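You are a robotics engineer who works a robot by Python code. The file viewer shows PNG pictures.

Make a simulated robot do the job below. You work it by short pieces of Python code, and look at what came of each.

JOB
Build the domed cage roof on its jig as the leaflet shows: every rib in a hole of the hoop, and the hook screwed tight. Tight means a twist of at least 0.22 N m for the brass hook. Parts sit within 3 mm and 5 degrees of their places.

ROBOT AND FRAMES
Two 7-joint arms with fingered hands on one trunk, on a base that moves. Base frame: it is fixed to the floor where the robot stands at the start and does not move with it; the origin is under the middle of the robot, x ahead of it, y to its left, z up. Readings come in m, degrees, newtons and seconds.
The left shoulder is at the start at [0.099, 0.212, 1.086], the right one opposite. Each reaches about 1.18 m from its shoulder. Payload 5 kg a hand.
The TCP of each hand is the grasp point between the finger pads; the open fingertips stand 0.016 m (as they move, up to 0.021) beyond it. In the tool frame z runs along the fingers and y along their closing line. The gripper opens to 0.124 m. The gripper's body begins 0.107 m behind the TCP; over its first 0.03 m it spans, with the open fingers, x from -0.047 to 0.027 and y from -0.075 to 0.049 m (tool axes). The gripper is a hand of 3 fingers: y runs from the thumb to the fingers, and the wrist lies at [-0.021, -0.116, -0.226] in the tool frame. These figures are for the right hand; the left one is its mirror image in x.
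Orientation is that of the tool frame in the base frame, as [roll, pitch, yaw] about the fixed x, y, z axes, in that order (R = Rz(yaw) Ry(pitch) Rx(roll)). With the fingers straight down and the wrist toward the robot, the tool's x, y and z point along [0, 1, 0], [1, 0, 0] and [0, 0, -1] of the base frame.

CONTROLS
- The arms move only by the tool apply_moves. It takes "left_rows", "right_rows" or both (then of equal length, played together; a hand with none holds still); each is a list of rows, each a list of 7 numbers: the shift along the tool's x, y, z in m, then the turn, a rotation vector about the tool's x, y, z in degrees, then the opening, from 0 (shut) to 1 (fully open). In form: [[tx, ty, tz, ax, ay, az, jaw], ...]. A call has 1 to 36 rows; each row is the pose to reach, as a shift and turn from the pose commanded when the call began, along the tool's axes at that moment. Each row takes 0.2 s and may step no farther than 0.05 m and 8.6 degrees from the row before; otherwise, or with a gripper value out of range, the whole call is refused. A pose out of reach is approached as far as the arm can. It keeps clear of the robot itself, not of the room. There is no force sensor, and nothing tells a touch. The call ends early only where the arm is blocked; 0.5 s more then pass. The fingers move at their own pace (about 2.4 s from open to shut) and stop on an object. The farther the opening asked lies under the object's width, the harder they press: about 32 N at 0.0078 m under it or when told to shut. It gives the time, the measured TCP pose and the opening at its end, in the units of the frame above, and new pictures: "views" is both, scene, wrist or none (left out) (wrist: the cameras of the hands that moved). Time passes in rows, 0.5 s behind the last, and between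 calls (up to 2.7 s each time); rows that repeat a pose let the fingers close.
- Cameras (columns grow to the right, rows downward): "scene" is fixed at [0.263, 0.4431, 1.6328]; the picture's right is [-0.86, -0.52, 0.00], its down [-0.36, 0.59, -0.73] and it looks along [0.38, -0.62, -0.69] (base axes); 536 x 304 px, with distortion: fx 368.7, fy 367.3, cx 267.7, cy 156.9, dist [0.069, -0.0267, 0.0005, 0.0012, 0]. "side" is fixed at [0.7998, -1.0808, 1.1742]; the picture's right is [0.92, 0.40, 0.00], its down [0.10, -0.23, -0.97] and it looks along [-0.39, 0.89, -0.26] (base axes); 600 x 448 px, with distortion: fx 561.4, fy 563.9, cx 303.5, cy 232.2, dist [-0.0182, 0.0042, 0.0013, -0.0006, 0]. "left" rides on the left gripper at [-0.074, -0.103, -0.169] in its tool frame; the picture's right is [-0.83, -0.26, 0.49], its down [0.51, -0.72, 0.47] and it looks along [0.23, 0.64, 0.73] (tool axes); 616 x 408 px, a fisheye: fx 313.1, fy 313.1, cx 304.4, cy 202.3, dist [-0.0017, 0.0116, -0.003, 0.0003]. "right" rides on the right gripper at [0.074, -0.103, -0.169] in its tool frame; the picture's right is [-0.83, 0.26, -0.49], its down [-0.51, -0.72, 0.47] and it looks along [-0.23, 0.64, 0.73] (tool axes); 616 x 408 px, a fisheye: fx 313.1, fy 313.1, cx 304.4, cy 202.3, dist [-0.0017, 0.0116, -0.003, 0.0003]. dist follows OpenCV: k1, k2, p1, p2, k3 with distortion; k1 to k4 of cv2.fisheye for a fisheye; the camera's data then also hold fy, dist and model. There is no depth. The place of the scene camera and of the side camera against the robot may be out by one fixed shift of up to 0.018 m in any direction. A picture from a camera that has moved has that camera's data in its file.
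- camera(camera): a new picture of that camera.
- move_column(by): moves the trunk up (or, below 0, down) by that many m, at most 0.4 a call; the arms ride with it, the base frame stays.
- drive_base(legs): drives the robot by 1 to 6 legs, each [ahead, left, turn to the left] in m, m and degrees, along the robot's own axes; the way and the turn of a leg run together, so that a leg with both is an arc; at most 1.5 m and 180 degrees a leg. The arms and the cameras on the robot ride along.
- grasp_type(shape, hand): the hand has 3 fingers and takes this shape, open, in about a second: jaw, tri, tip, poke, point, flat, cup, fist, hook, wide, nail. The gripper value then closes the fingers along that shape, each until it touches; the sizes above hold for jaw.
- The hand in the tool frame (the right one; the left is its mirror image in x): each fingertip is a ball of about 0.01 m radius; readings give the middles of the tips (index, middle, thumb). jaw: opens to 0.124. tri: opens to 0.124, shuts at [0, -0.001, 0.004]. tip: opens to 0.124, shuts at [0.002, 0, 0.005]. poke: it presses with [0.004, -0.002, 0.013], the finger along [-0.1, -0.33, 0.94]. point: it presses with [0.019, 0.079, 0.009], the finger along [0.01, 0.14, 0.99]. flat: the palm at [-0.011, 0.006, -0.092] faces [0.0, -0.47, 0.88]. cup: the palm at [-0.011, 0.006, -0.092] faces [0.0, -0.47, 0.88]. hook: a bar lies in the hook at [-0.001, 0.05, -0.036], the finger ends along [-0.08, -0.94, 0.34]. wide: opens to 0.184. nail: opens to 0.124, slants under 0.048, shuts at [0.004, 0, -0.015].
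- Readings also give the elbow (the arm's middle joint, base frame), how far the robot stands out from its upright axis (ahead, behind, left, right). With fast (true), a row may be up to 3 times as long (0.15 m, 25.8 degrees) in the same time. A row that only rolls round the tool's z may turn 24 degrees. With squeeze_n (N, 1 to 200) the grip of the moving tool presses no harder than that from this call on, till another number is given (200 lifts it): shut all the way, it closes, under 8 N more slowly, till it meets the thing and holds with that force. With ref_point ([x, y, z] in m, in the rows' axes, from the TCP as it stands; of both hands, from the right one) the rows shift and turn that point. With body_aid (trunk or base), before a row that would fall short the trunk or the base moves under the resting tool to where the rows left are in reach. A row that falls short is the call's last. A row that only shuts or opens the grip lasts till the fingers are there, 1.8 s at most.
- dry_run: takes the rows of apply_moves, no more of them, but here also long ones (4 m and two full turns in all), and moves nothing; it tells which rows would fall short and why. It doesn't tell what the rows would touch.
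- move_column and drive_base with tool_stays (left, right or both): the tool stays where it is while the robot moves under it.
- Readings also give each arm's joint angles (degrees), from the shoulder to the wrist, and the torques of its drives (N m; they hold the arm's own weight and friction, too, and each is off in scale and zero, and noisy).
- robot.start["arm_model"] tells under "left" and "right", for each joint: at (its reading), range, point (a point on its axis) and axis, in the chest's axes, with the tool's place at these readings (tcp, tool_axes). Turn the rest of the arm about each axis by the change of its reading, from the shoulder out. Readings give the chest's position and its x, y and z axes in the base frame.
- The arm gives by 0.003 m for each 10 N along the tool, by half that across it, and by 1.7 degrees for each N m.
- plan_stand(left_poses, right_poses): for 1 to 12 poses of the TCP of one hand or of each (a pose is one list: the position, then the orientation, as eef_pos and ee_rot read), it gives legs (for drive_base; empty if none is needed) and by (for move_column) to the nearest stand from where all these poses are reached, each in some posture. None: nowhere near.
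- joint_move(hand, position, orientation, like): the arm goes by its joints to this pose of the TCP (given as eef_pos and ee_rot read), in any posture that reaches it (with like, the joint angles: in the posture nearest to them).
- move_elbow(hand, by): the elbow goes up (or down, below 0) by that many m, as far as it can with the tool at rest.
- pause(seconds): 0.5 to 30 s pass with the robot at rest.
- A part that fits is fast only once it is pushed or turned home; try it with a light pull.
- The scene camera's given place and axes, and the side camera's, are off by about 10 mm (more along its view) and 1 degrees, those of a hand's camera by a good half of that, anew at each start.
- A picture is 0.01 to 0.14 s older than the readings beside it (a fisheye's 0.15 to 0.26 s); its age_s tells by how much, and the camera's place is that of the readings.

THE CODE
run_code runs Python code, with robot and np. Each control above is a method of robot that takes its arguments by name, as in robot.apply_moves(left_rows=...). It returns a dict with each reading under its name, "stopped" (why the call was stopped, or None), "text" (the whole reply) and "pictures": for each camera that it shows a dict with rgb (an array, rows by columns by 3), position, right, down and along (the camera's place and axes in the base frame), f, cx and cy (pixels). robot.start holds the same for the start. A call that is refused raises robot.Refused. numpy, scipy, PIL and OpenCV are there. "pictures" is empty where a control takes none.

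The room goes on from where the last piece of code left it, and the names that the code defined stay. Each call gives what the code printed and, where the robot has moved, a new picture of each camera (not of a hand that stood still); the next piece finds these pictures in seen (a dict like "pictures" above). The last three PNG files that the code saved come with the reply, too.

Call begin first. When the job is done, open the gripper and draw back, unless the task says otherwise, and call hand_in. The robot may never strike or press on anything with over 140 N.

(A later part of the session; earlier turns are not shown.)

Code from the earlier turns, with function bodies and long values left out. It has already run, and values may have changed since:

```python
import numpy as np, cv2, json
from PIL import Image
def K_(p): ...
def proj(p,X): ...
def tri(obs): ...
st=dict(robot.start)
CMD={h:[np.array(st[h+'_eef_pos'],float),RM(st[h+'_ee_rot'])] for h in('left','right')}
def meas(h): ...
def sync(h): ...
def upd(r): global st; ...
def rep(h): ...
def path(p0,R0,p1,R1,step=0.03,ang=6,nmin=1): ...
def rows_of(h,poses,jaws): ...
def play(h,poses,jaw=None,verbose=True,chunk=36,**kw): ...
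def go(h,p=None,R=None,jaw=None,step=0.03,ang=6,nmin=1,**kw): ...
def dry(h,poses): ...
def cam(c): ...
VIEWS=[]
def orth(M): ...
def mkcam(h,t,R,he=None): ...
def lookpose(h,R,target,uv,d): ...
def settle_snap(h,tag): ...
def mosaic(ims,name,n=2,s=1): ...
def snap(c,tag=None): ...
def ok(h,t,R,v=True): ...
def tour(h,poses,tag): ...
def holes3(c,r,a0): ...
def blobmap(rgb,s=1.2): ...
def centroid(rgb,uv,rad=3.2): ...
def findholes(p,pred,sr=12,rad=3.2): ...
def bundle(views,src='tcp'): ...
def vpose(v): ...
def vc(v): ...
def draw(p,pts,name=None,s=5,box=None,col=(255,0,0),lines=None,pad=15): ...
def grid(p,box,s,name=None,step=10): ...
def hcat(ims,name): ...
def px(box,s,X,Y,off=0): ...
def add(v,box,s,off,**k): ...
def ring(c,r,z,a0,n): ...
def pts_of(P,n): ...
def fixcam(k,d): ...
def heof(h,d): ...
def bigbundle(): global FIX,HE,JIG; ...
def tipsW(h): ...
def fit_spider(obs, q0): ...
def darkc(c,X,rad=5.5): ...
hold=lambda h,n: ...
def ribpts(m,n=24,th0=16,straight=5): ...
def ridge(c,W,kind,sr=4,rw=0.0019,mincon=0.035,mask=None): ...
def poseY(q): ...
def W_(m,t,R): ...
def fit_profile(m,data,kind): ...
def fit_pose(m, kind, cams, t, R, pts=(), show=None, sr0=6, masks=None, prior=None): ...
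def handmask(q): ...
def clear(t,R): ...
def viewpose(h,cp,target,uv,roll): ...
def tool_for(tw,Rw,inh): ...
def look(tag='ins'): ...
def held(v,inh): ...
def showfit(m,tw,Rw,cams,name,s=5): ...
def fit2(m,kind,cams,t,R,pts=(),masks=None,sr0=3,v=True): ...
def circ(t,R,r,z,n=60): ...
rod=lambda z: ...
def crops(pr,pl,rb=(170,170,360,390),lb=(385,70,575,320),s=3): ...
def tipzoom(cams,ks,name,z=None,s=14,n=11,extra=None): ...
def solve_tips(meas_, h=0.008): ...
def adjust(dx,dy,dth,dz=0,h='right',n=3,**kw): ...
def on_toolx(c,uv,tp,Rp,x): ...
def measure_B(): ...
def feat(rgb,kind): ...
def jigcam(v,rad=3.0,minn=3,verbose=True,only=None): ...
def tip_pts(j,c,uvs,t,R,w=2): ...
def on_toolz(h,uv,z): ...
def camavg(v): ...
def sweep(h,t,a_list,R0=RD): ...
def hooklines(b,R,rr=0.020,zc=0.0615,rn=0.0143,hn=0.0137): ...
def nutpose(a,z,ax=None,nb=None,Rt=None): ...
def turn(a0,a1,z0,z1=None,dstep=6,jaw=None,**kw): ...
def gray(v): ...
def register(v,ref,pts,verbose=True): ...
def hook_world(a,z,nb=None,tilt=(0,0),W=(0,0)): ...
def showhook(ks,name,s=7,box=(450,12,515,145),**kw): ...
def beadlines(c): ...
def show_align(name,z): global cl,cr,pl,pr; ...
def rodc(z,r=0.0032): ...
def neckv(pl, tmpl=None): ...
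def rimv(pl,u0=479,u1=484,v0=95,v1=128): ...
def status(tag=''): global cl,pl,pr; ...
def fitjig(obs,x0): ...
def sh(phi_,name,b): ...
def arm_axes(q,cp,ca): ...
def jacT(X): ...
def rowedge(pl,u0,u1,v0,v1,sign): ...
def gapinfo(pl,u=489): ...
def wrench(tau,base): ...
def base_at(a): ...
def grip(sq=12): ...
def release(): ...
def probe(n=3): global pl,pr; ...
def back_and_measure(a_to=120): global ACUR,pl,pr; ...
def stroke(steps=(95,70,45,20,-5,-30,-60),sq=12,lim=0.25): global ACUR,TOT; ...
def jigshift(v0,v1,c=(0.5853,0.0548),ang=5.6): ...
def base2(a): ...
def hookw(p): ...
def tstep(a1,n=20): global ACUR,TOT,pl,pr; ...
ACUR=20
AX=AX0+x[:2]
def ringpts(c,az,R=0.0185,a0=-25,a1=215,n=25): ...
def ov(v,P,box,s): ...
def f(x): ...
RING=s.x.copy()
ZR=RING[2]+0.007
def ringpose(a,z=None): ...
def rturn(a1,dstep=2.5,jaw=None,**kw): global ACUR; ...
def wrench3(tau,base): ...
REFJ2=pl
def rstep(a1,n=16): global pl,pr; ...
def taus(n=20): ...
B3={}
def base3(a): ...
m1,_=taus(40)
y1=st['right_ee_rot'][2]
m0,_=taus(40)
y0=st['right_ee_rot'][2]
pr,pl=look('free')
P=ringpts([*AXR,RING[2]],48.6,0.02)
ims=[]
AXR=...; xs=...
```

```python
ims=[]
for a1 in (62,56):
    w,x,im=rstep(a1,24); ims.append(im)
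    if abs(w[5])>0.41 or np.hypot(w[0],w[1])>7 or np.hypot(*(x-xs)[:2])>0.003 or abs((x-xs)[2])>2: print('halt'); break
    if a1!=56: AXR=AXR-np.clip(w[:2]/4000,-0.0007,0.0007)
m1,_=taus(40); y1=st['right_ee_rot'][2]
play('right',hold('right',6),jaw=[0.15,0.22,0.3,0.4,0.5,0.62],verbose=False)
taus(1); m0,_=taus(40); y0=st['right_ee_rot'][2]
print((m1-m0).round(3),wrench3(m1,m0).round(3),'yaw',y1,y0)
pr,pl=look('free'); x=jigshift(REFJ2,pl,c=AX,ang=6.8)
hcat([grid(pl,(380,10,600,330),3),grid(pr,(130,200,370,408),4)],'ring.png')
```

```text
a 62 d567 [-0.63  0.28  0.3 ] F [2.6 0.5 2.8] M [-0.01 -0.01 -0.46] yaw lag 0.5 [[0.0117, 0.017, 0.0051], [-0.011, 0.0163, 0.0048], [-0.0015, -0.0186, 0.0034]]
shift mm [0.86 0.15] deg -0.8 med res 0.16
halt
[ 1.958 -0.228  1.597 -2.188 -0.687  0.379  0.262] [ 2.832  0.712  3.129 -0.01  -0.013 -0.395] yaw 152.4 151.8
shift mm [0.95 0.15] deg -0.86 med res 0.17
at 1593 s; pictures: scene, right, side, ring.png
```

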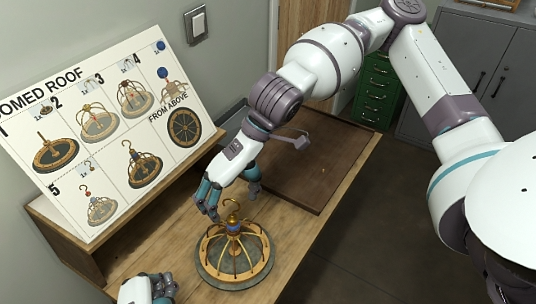

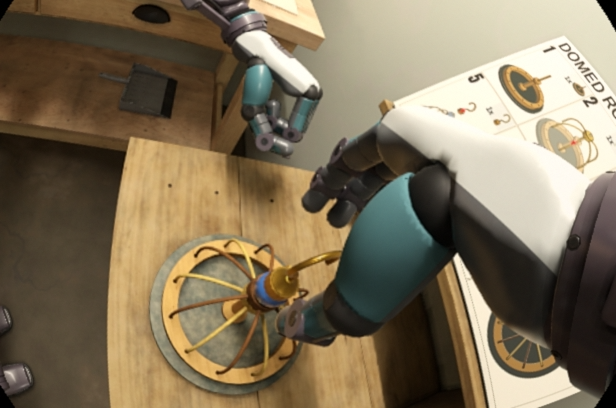

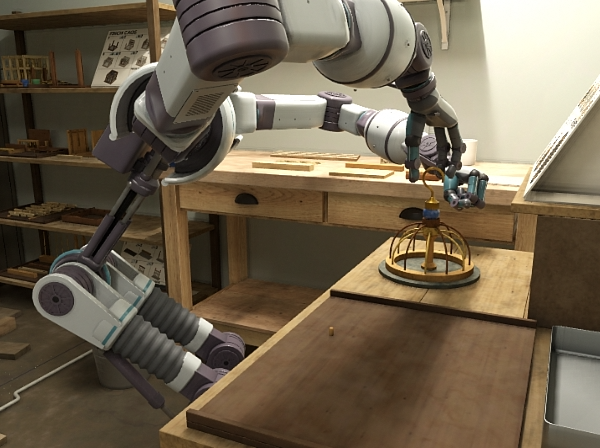

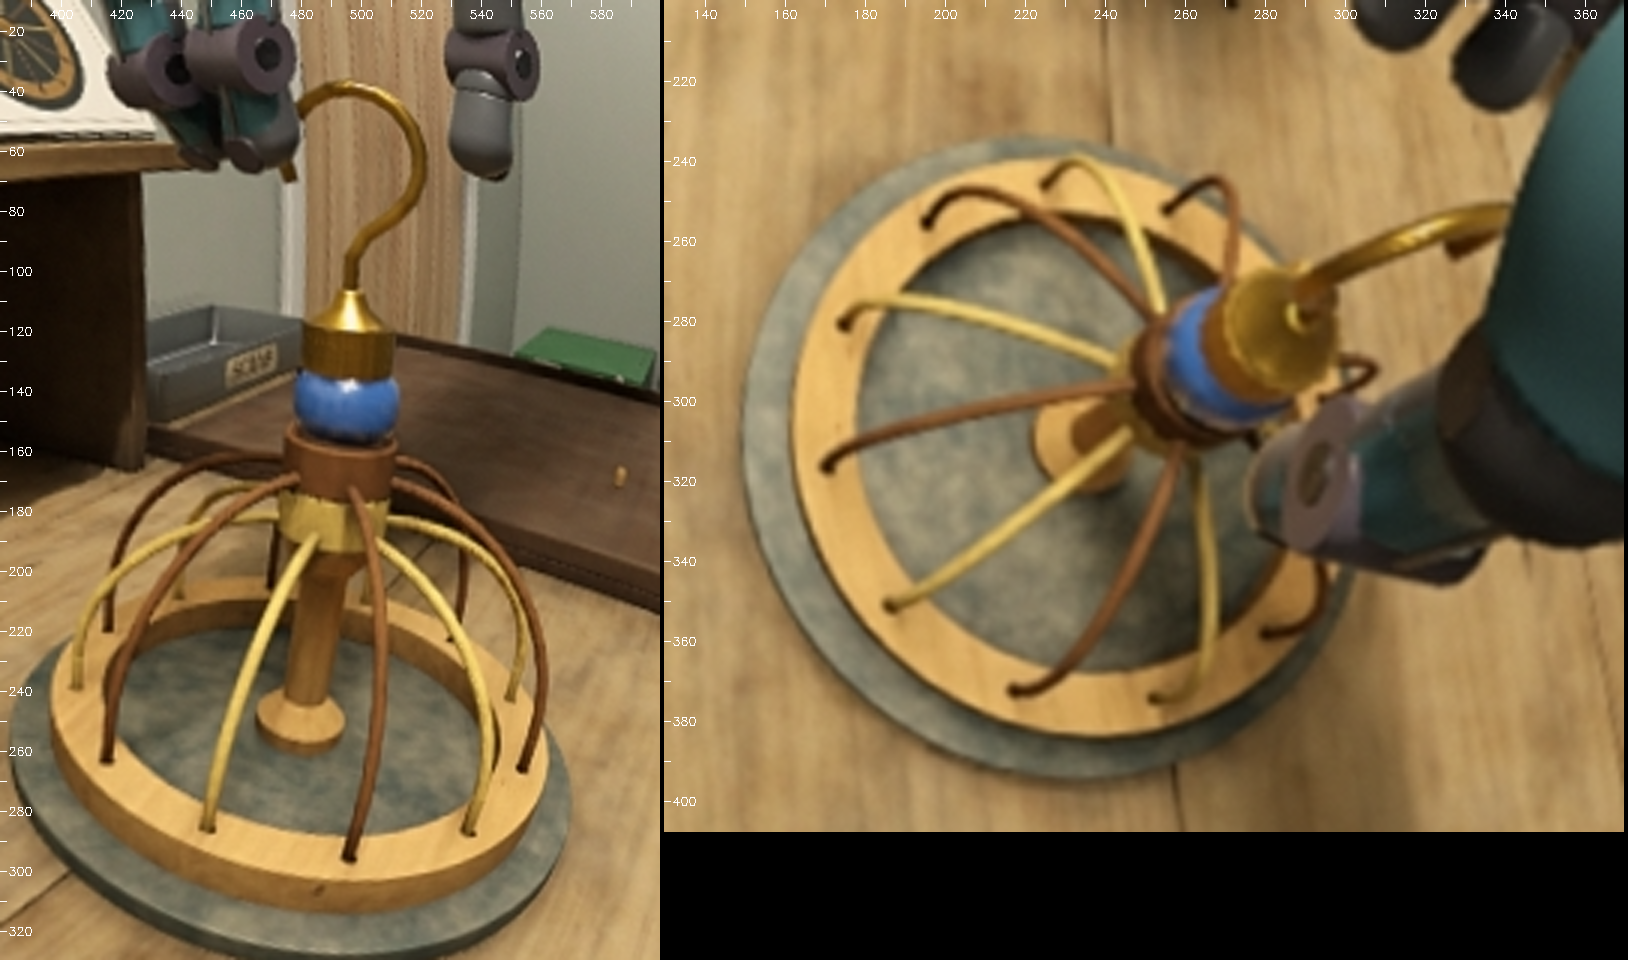

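```python
ZR0=ZR; ZR=ZR0+0.045
go('right',*ringpose(ACUR),step=0.012,verbose=False); print(st['stopped'],st['right_eef_pos'])
ims=[]
for a in (140,-60,0):
    rturn(a,7); pr,pl=look('final'); print(a,st['stopped'])
    q=proj(vc(pr),np.array([[*AX,0.84]]))[0].astype(int)
    b=(q[0]-85,min(q[1]-85,408-170),q[0]+85,min(q[1]+85,408)); ims.append(grid(pr,b,4))
hcat(ims,'final_ribs.png')
Image.fromarray(cv2.resize(pr['rgb'][0:200,150:616],None,fx=3,fy=3,interpolation=cv2.INTER_CUBIC)).save('leaf.png')
x=jigshift(REFJ2,pl,c=AX,ang=6.8)
```

```text
None [0.5758, 0.0464, 1.0556]
140 None
-60 None
0 None
shift mm [0.98 0.07] deg -0.87 med res 0.25
at 1608 s; pictures: scene, right, side, leaf.png
```

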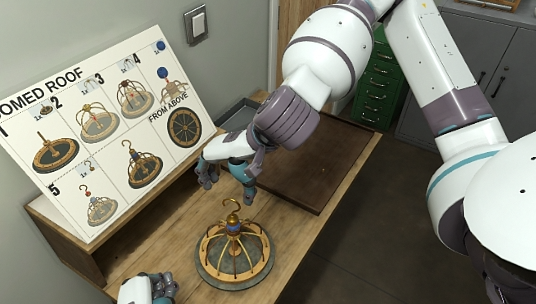

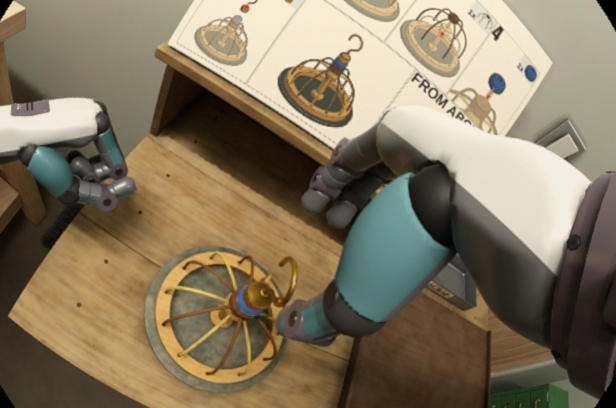

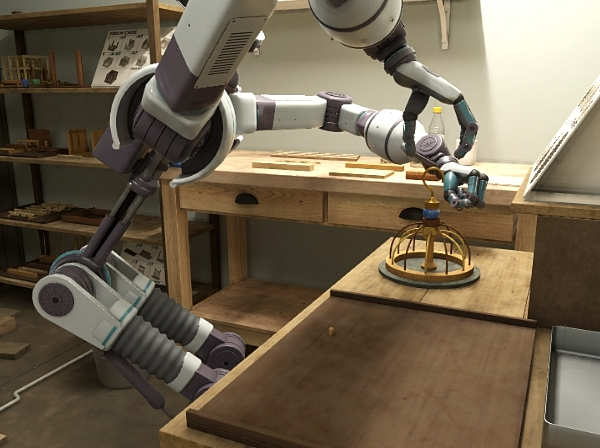

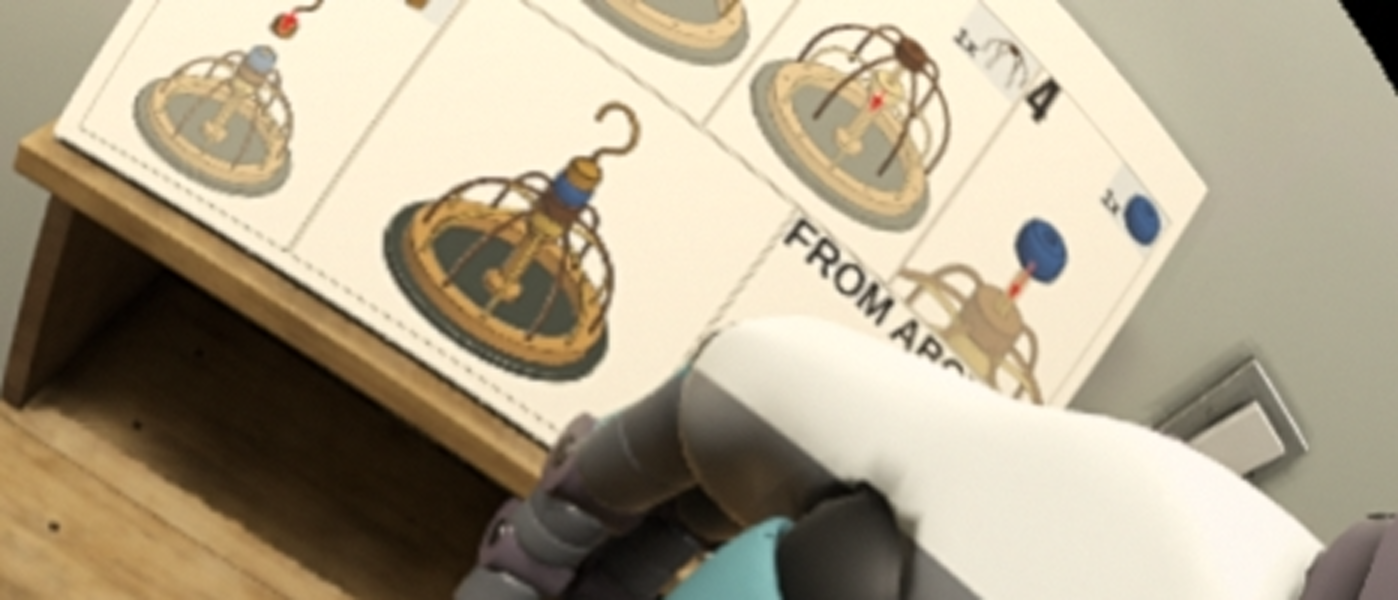

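View /workdir/runs/start0/final_ribs.png

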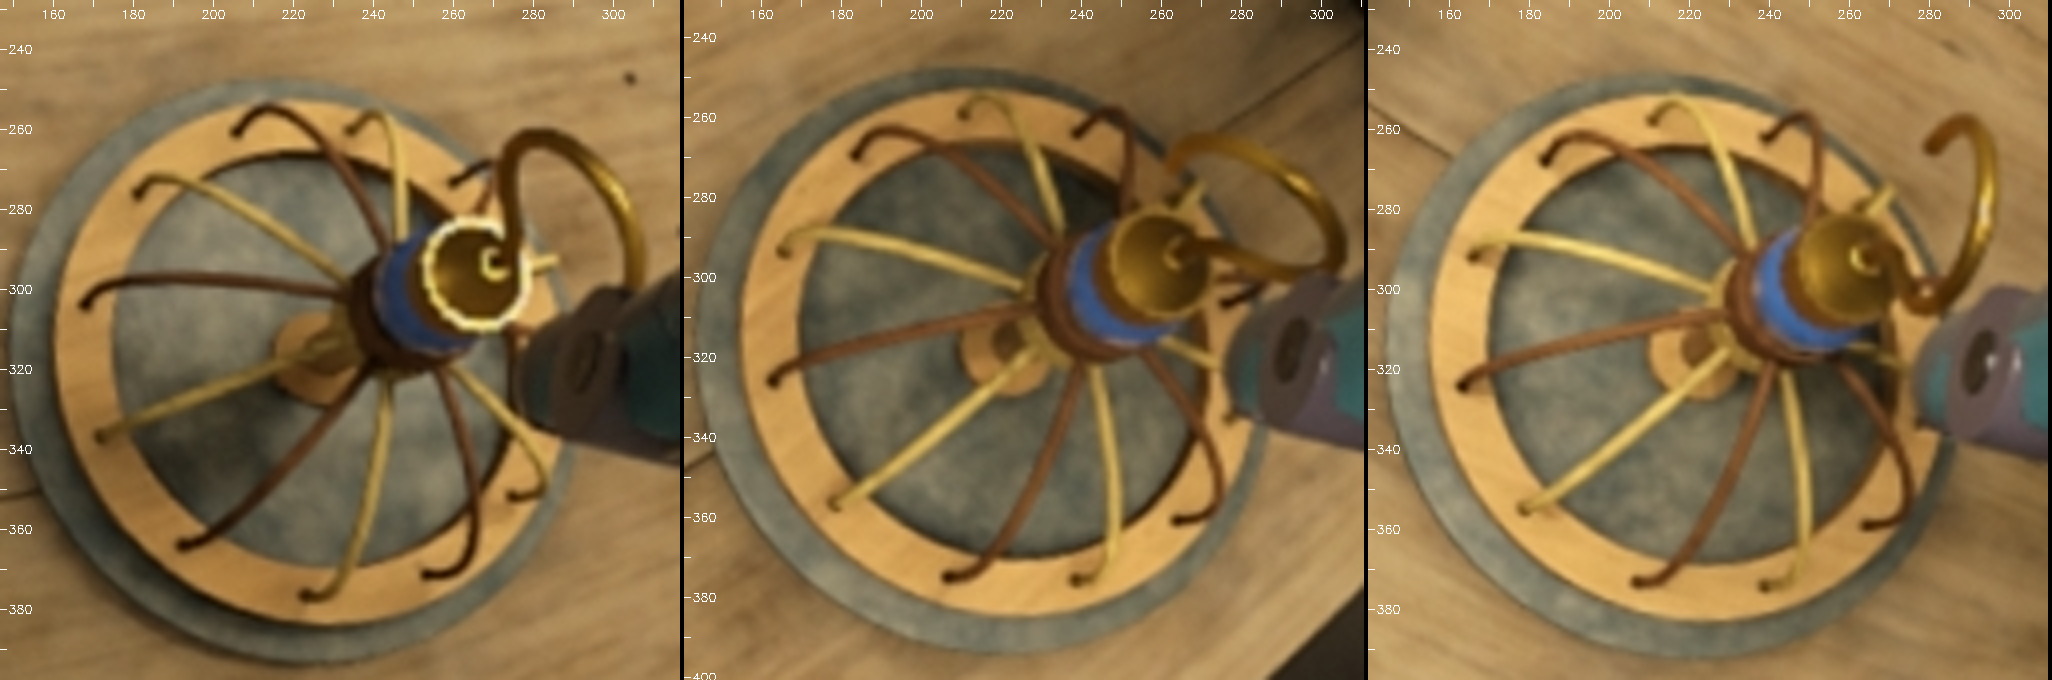

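```python
t,R=CMD['right']; tgt=t+np.array([-0.07,-0.14,0.04]); print(ok('right',tgt,R))
go('right',t+np.array([0,0,0.03]),R,step=0.015,verbose=False)
go('right',tgt,R,jaw=1.0,step=0.02,verbose=False); print(st['stopped'],st['right_eef_pos'],st['right_elbow'])
pl=snap('left','final'); x=jigshift(REFJ2,pl,c=AX,ang=6.8); im1=grid(pl,(380,10,600,330),3)
t,R=CMD['left']; print(t, ok('left',t+np.array([-0.03,0.06,0.12]),R))
go('left',t+np.array([-0.03,0.06,0.12]),R,step=0.015,verbose=False); print(st['stopped'],st['left_eef_pos'],st['left_elbow'])
pl=snap('left','final')
hcat([im1,pl['rgb']],'fin.png')
```

```text
True
None [0.5141, -0.0915, 1.0949] [0.3783, -0.5545, 1.2585]
shift mm [1.4 0.2] deg -0.83 med res 0.21
[0.6284 0.2344 0.8787] True
None [0.5967, 0.2946, 0.9988] [0.0789, 0.6662, 1.152]
at 1613 s; pictures: scene, right, left, side, fin.png
```

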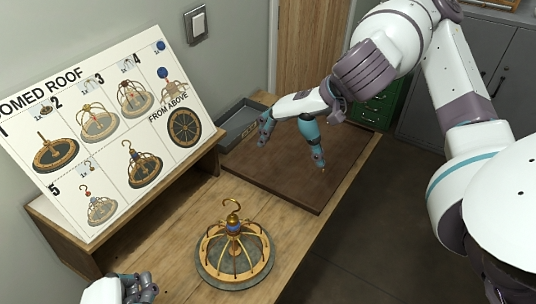

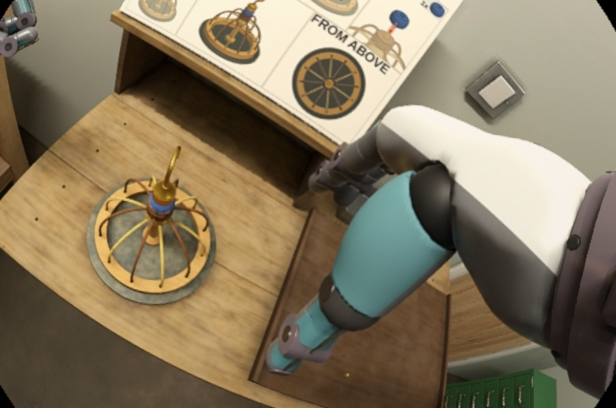

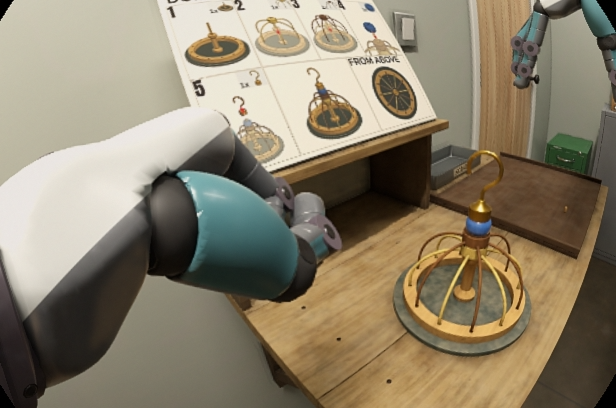

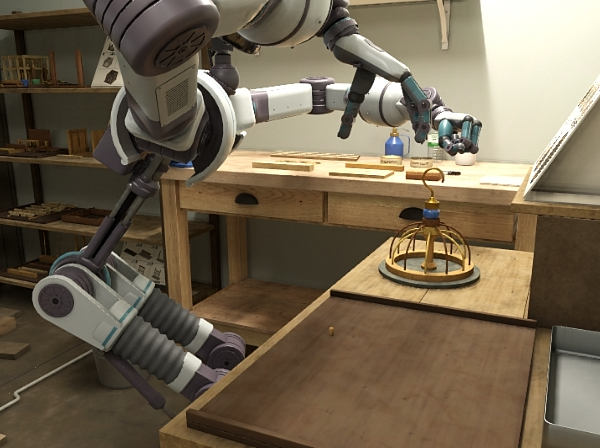

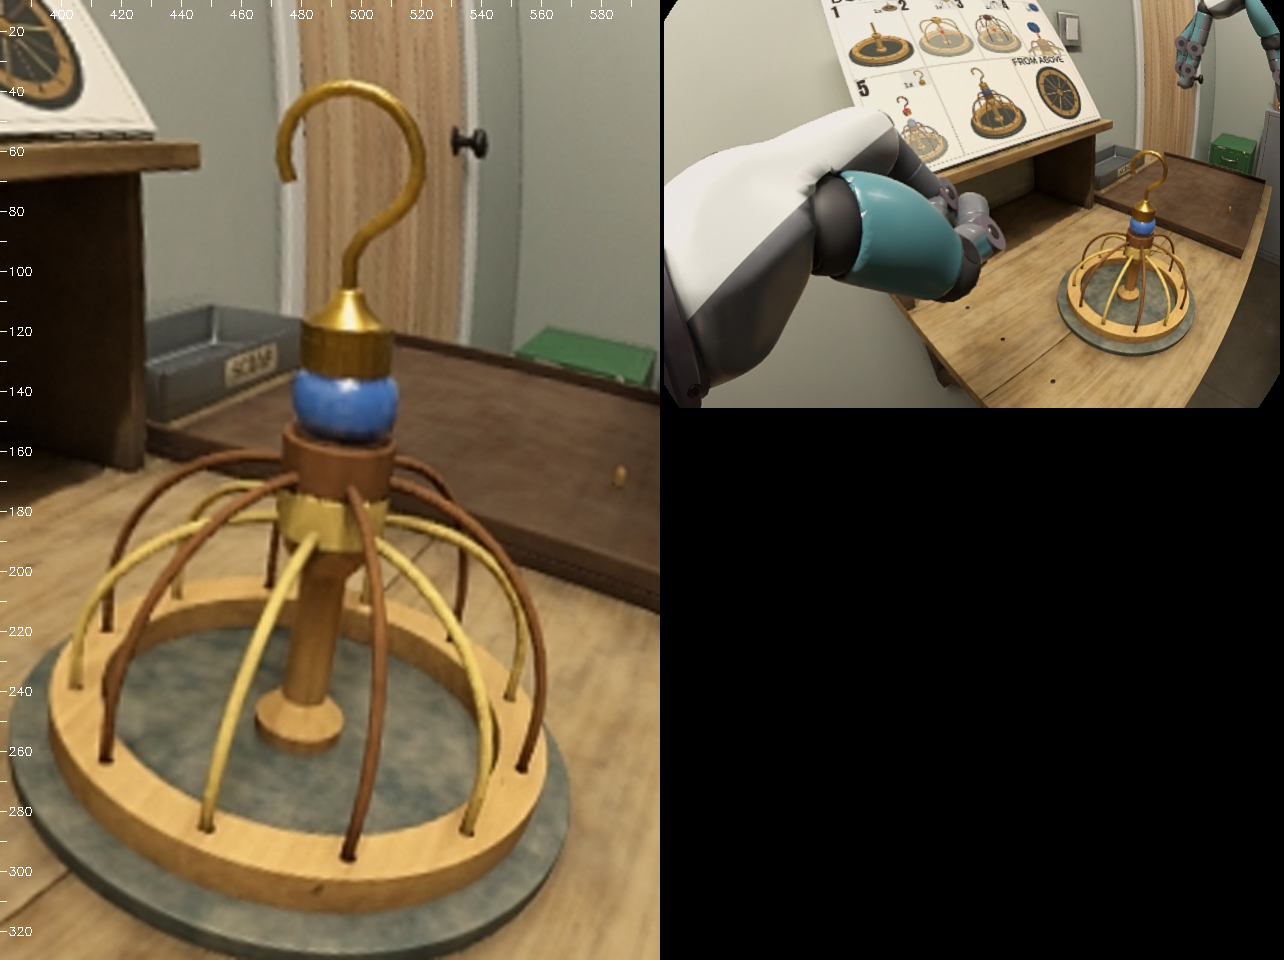

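```python
t,R=CMD['left']; go('left',t+np.array([-0.04,0.0,0.02]),R,step=0.015,verbose=False); print(st['stopped'],st['left_eef_pos'],st['left_elbow'])
upd(robot.grasp_type(shape='jaw',hand='left')); upd(robot.pause(seconds=3))
print(st['left_shape'],st['left_finger_gap'],st['right_finger_gap'],st['left_eef_pos'],st['right_eef_pos'])
pl=snap('left','final'); pr=snap('right','final')
hcat([grid(pr,(70,130,230,320),4),pl['rgb']],'fin.png')
```

```text
None [0.5573, 0.2945, 1.0196] [0.0414, 0.6739, 1.1635]
jaw 0.1229 0.1184 [0.5572, 0.2945, 1.0197] [0.5139, -0.0913, 1.0946]
at 1618 s; pictures: scene, left, side, fin.png
```

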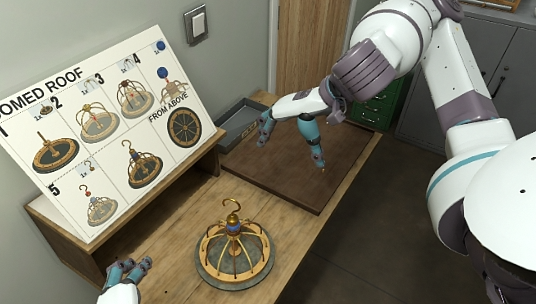

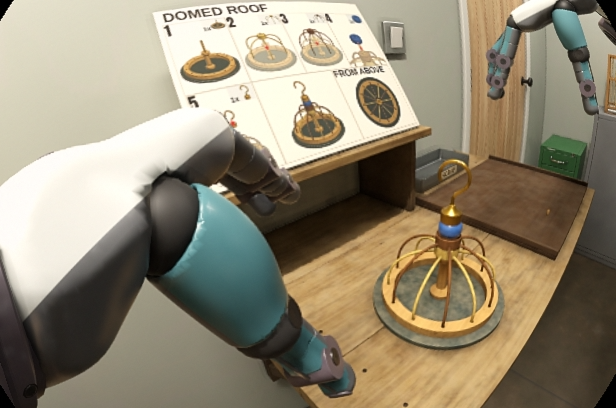

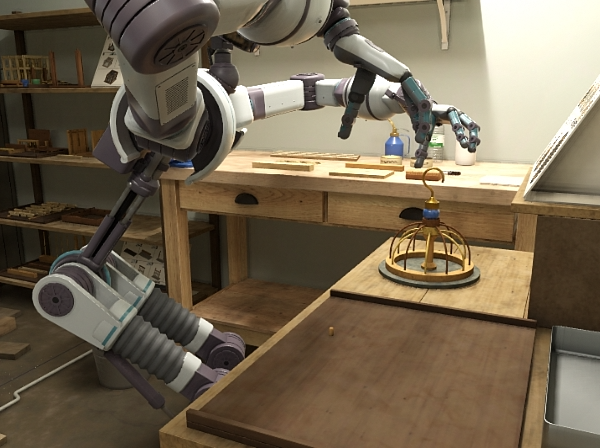

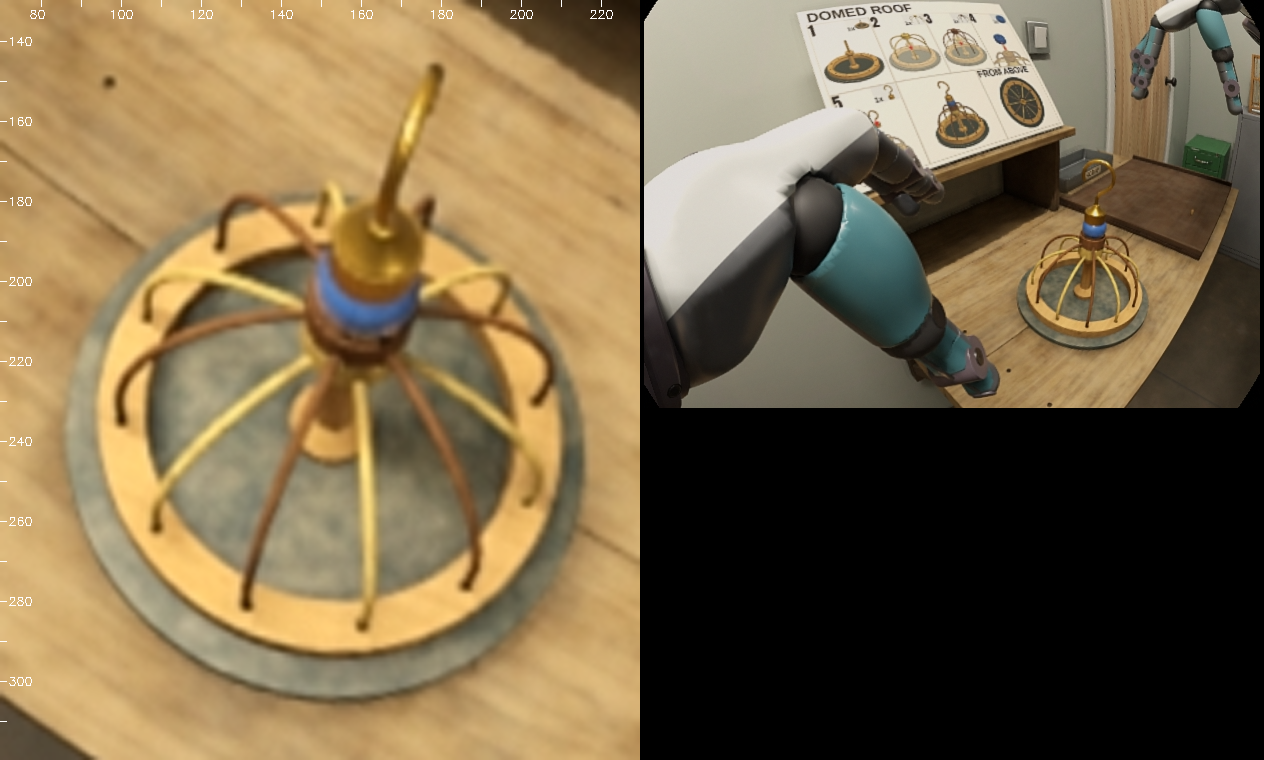

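Request:
hand_in()

```text
Handed in.
```

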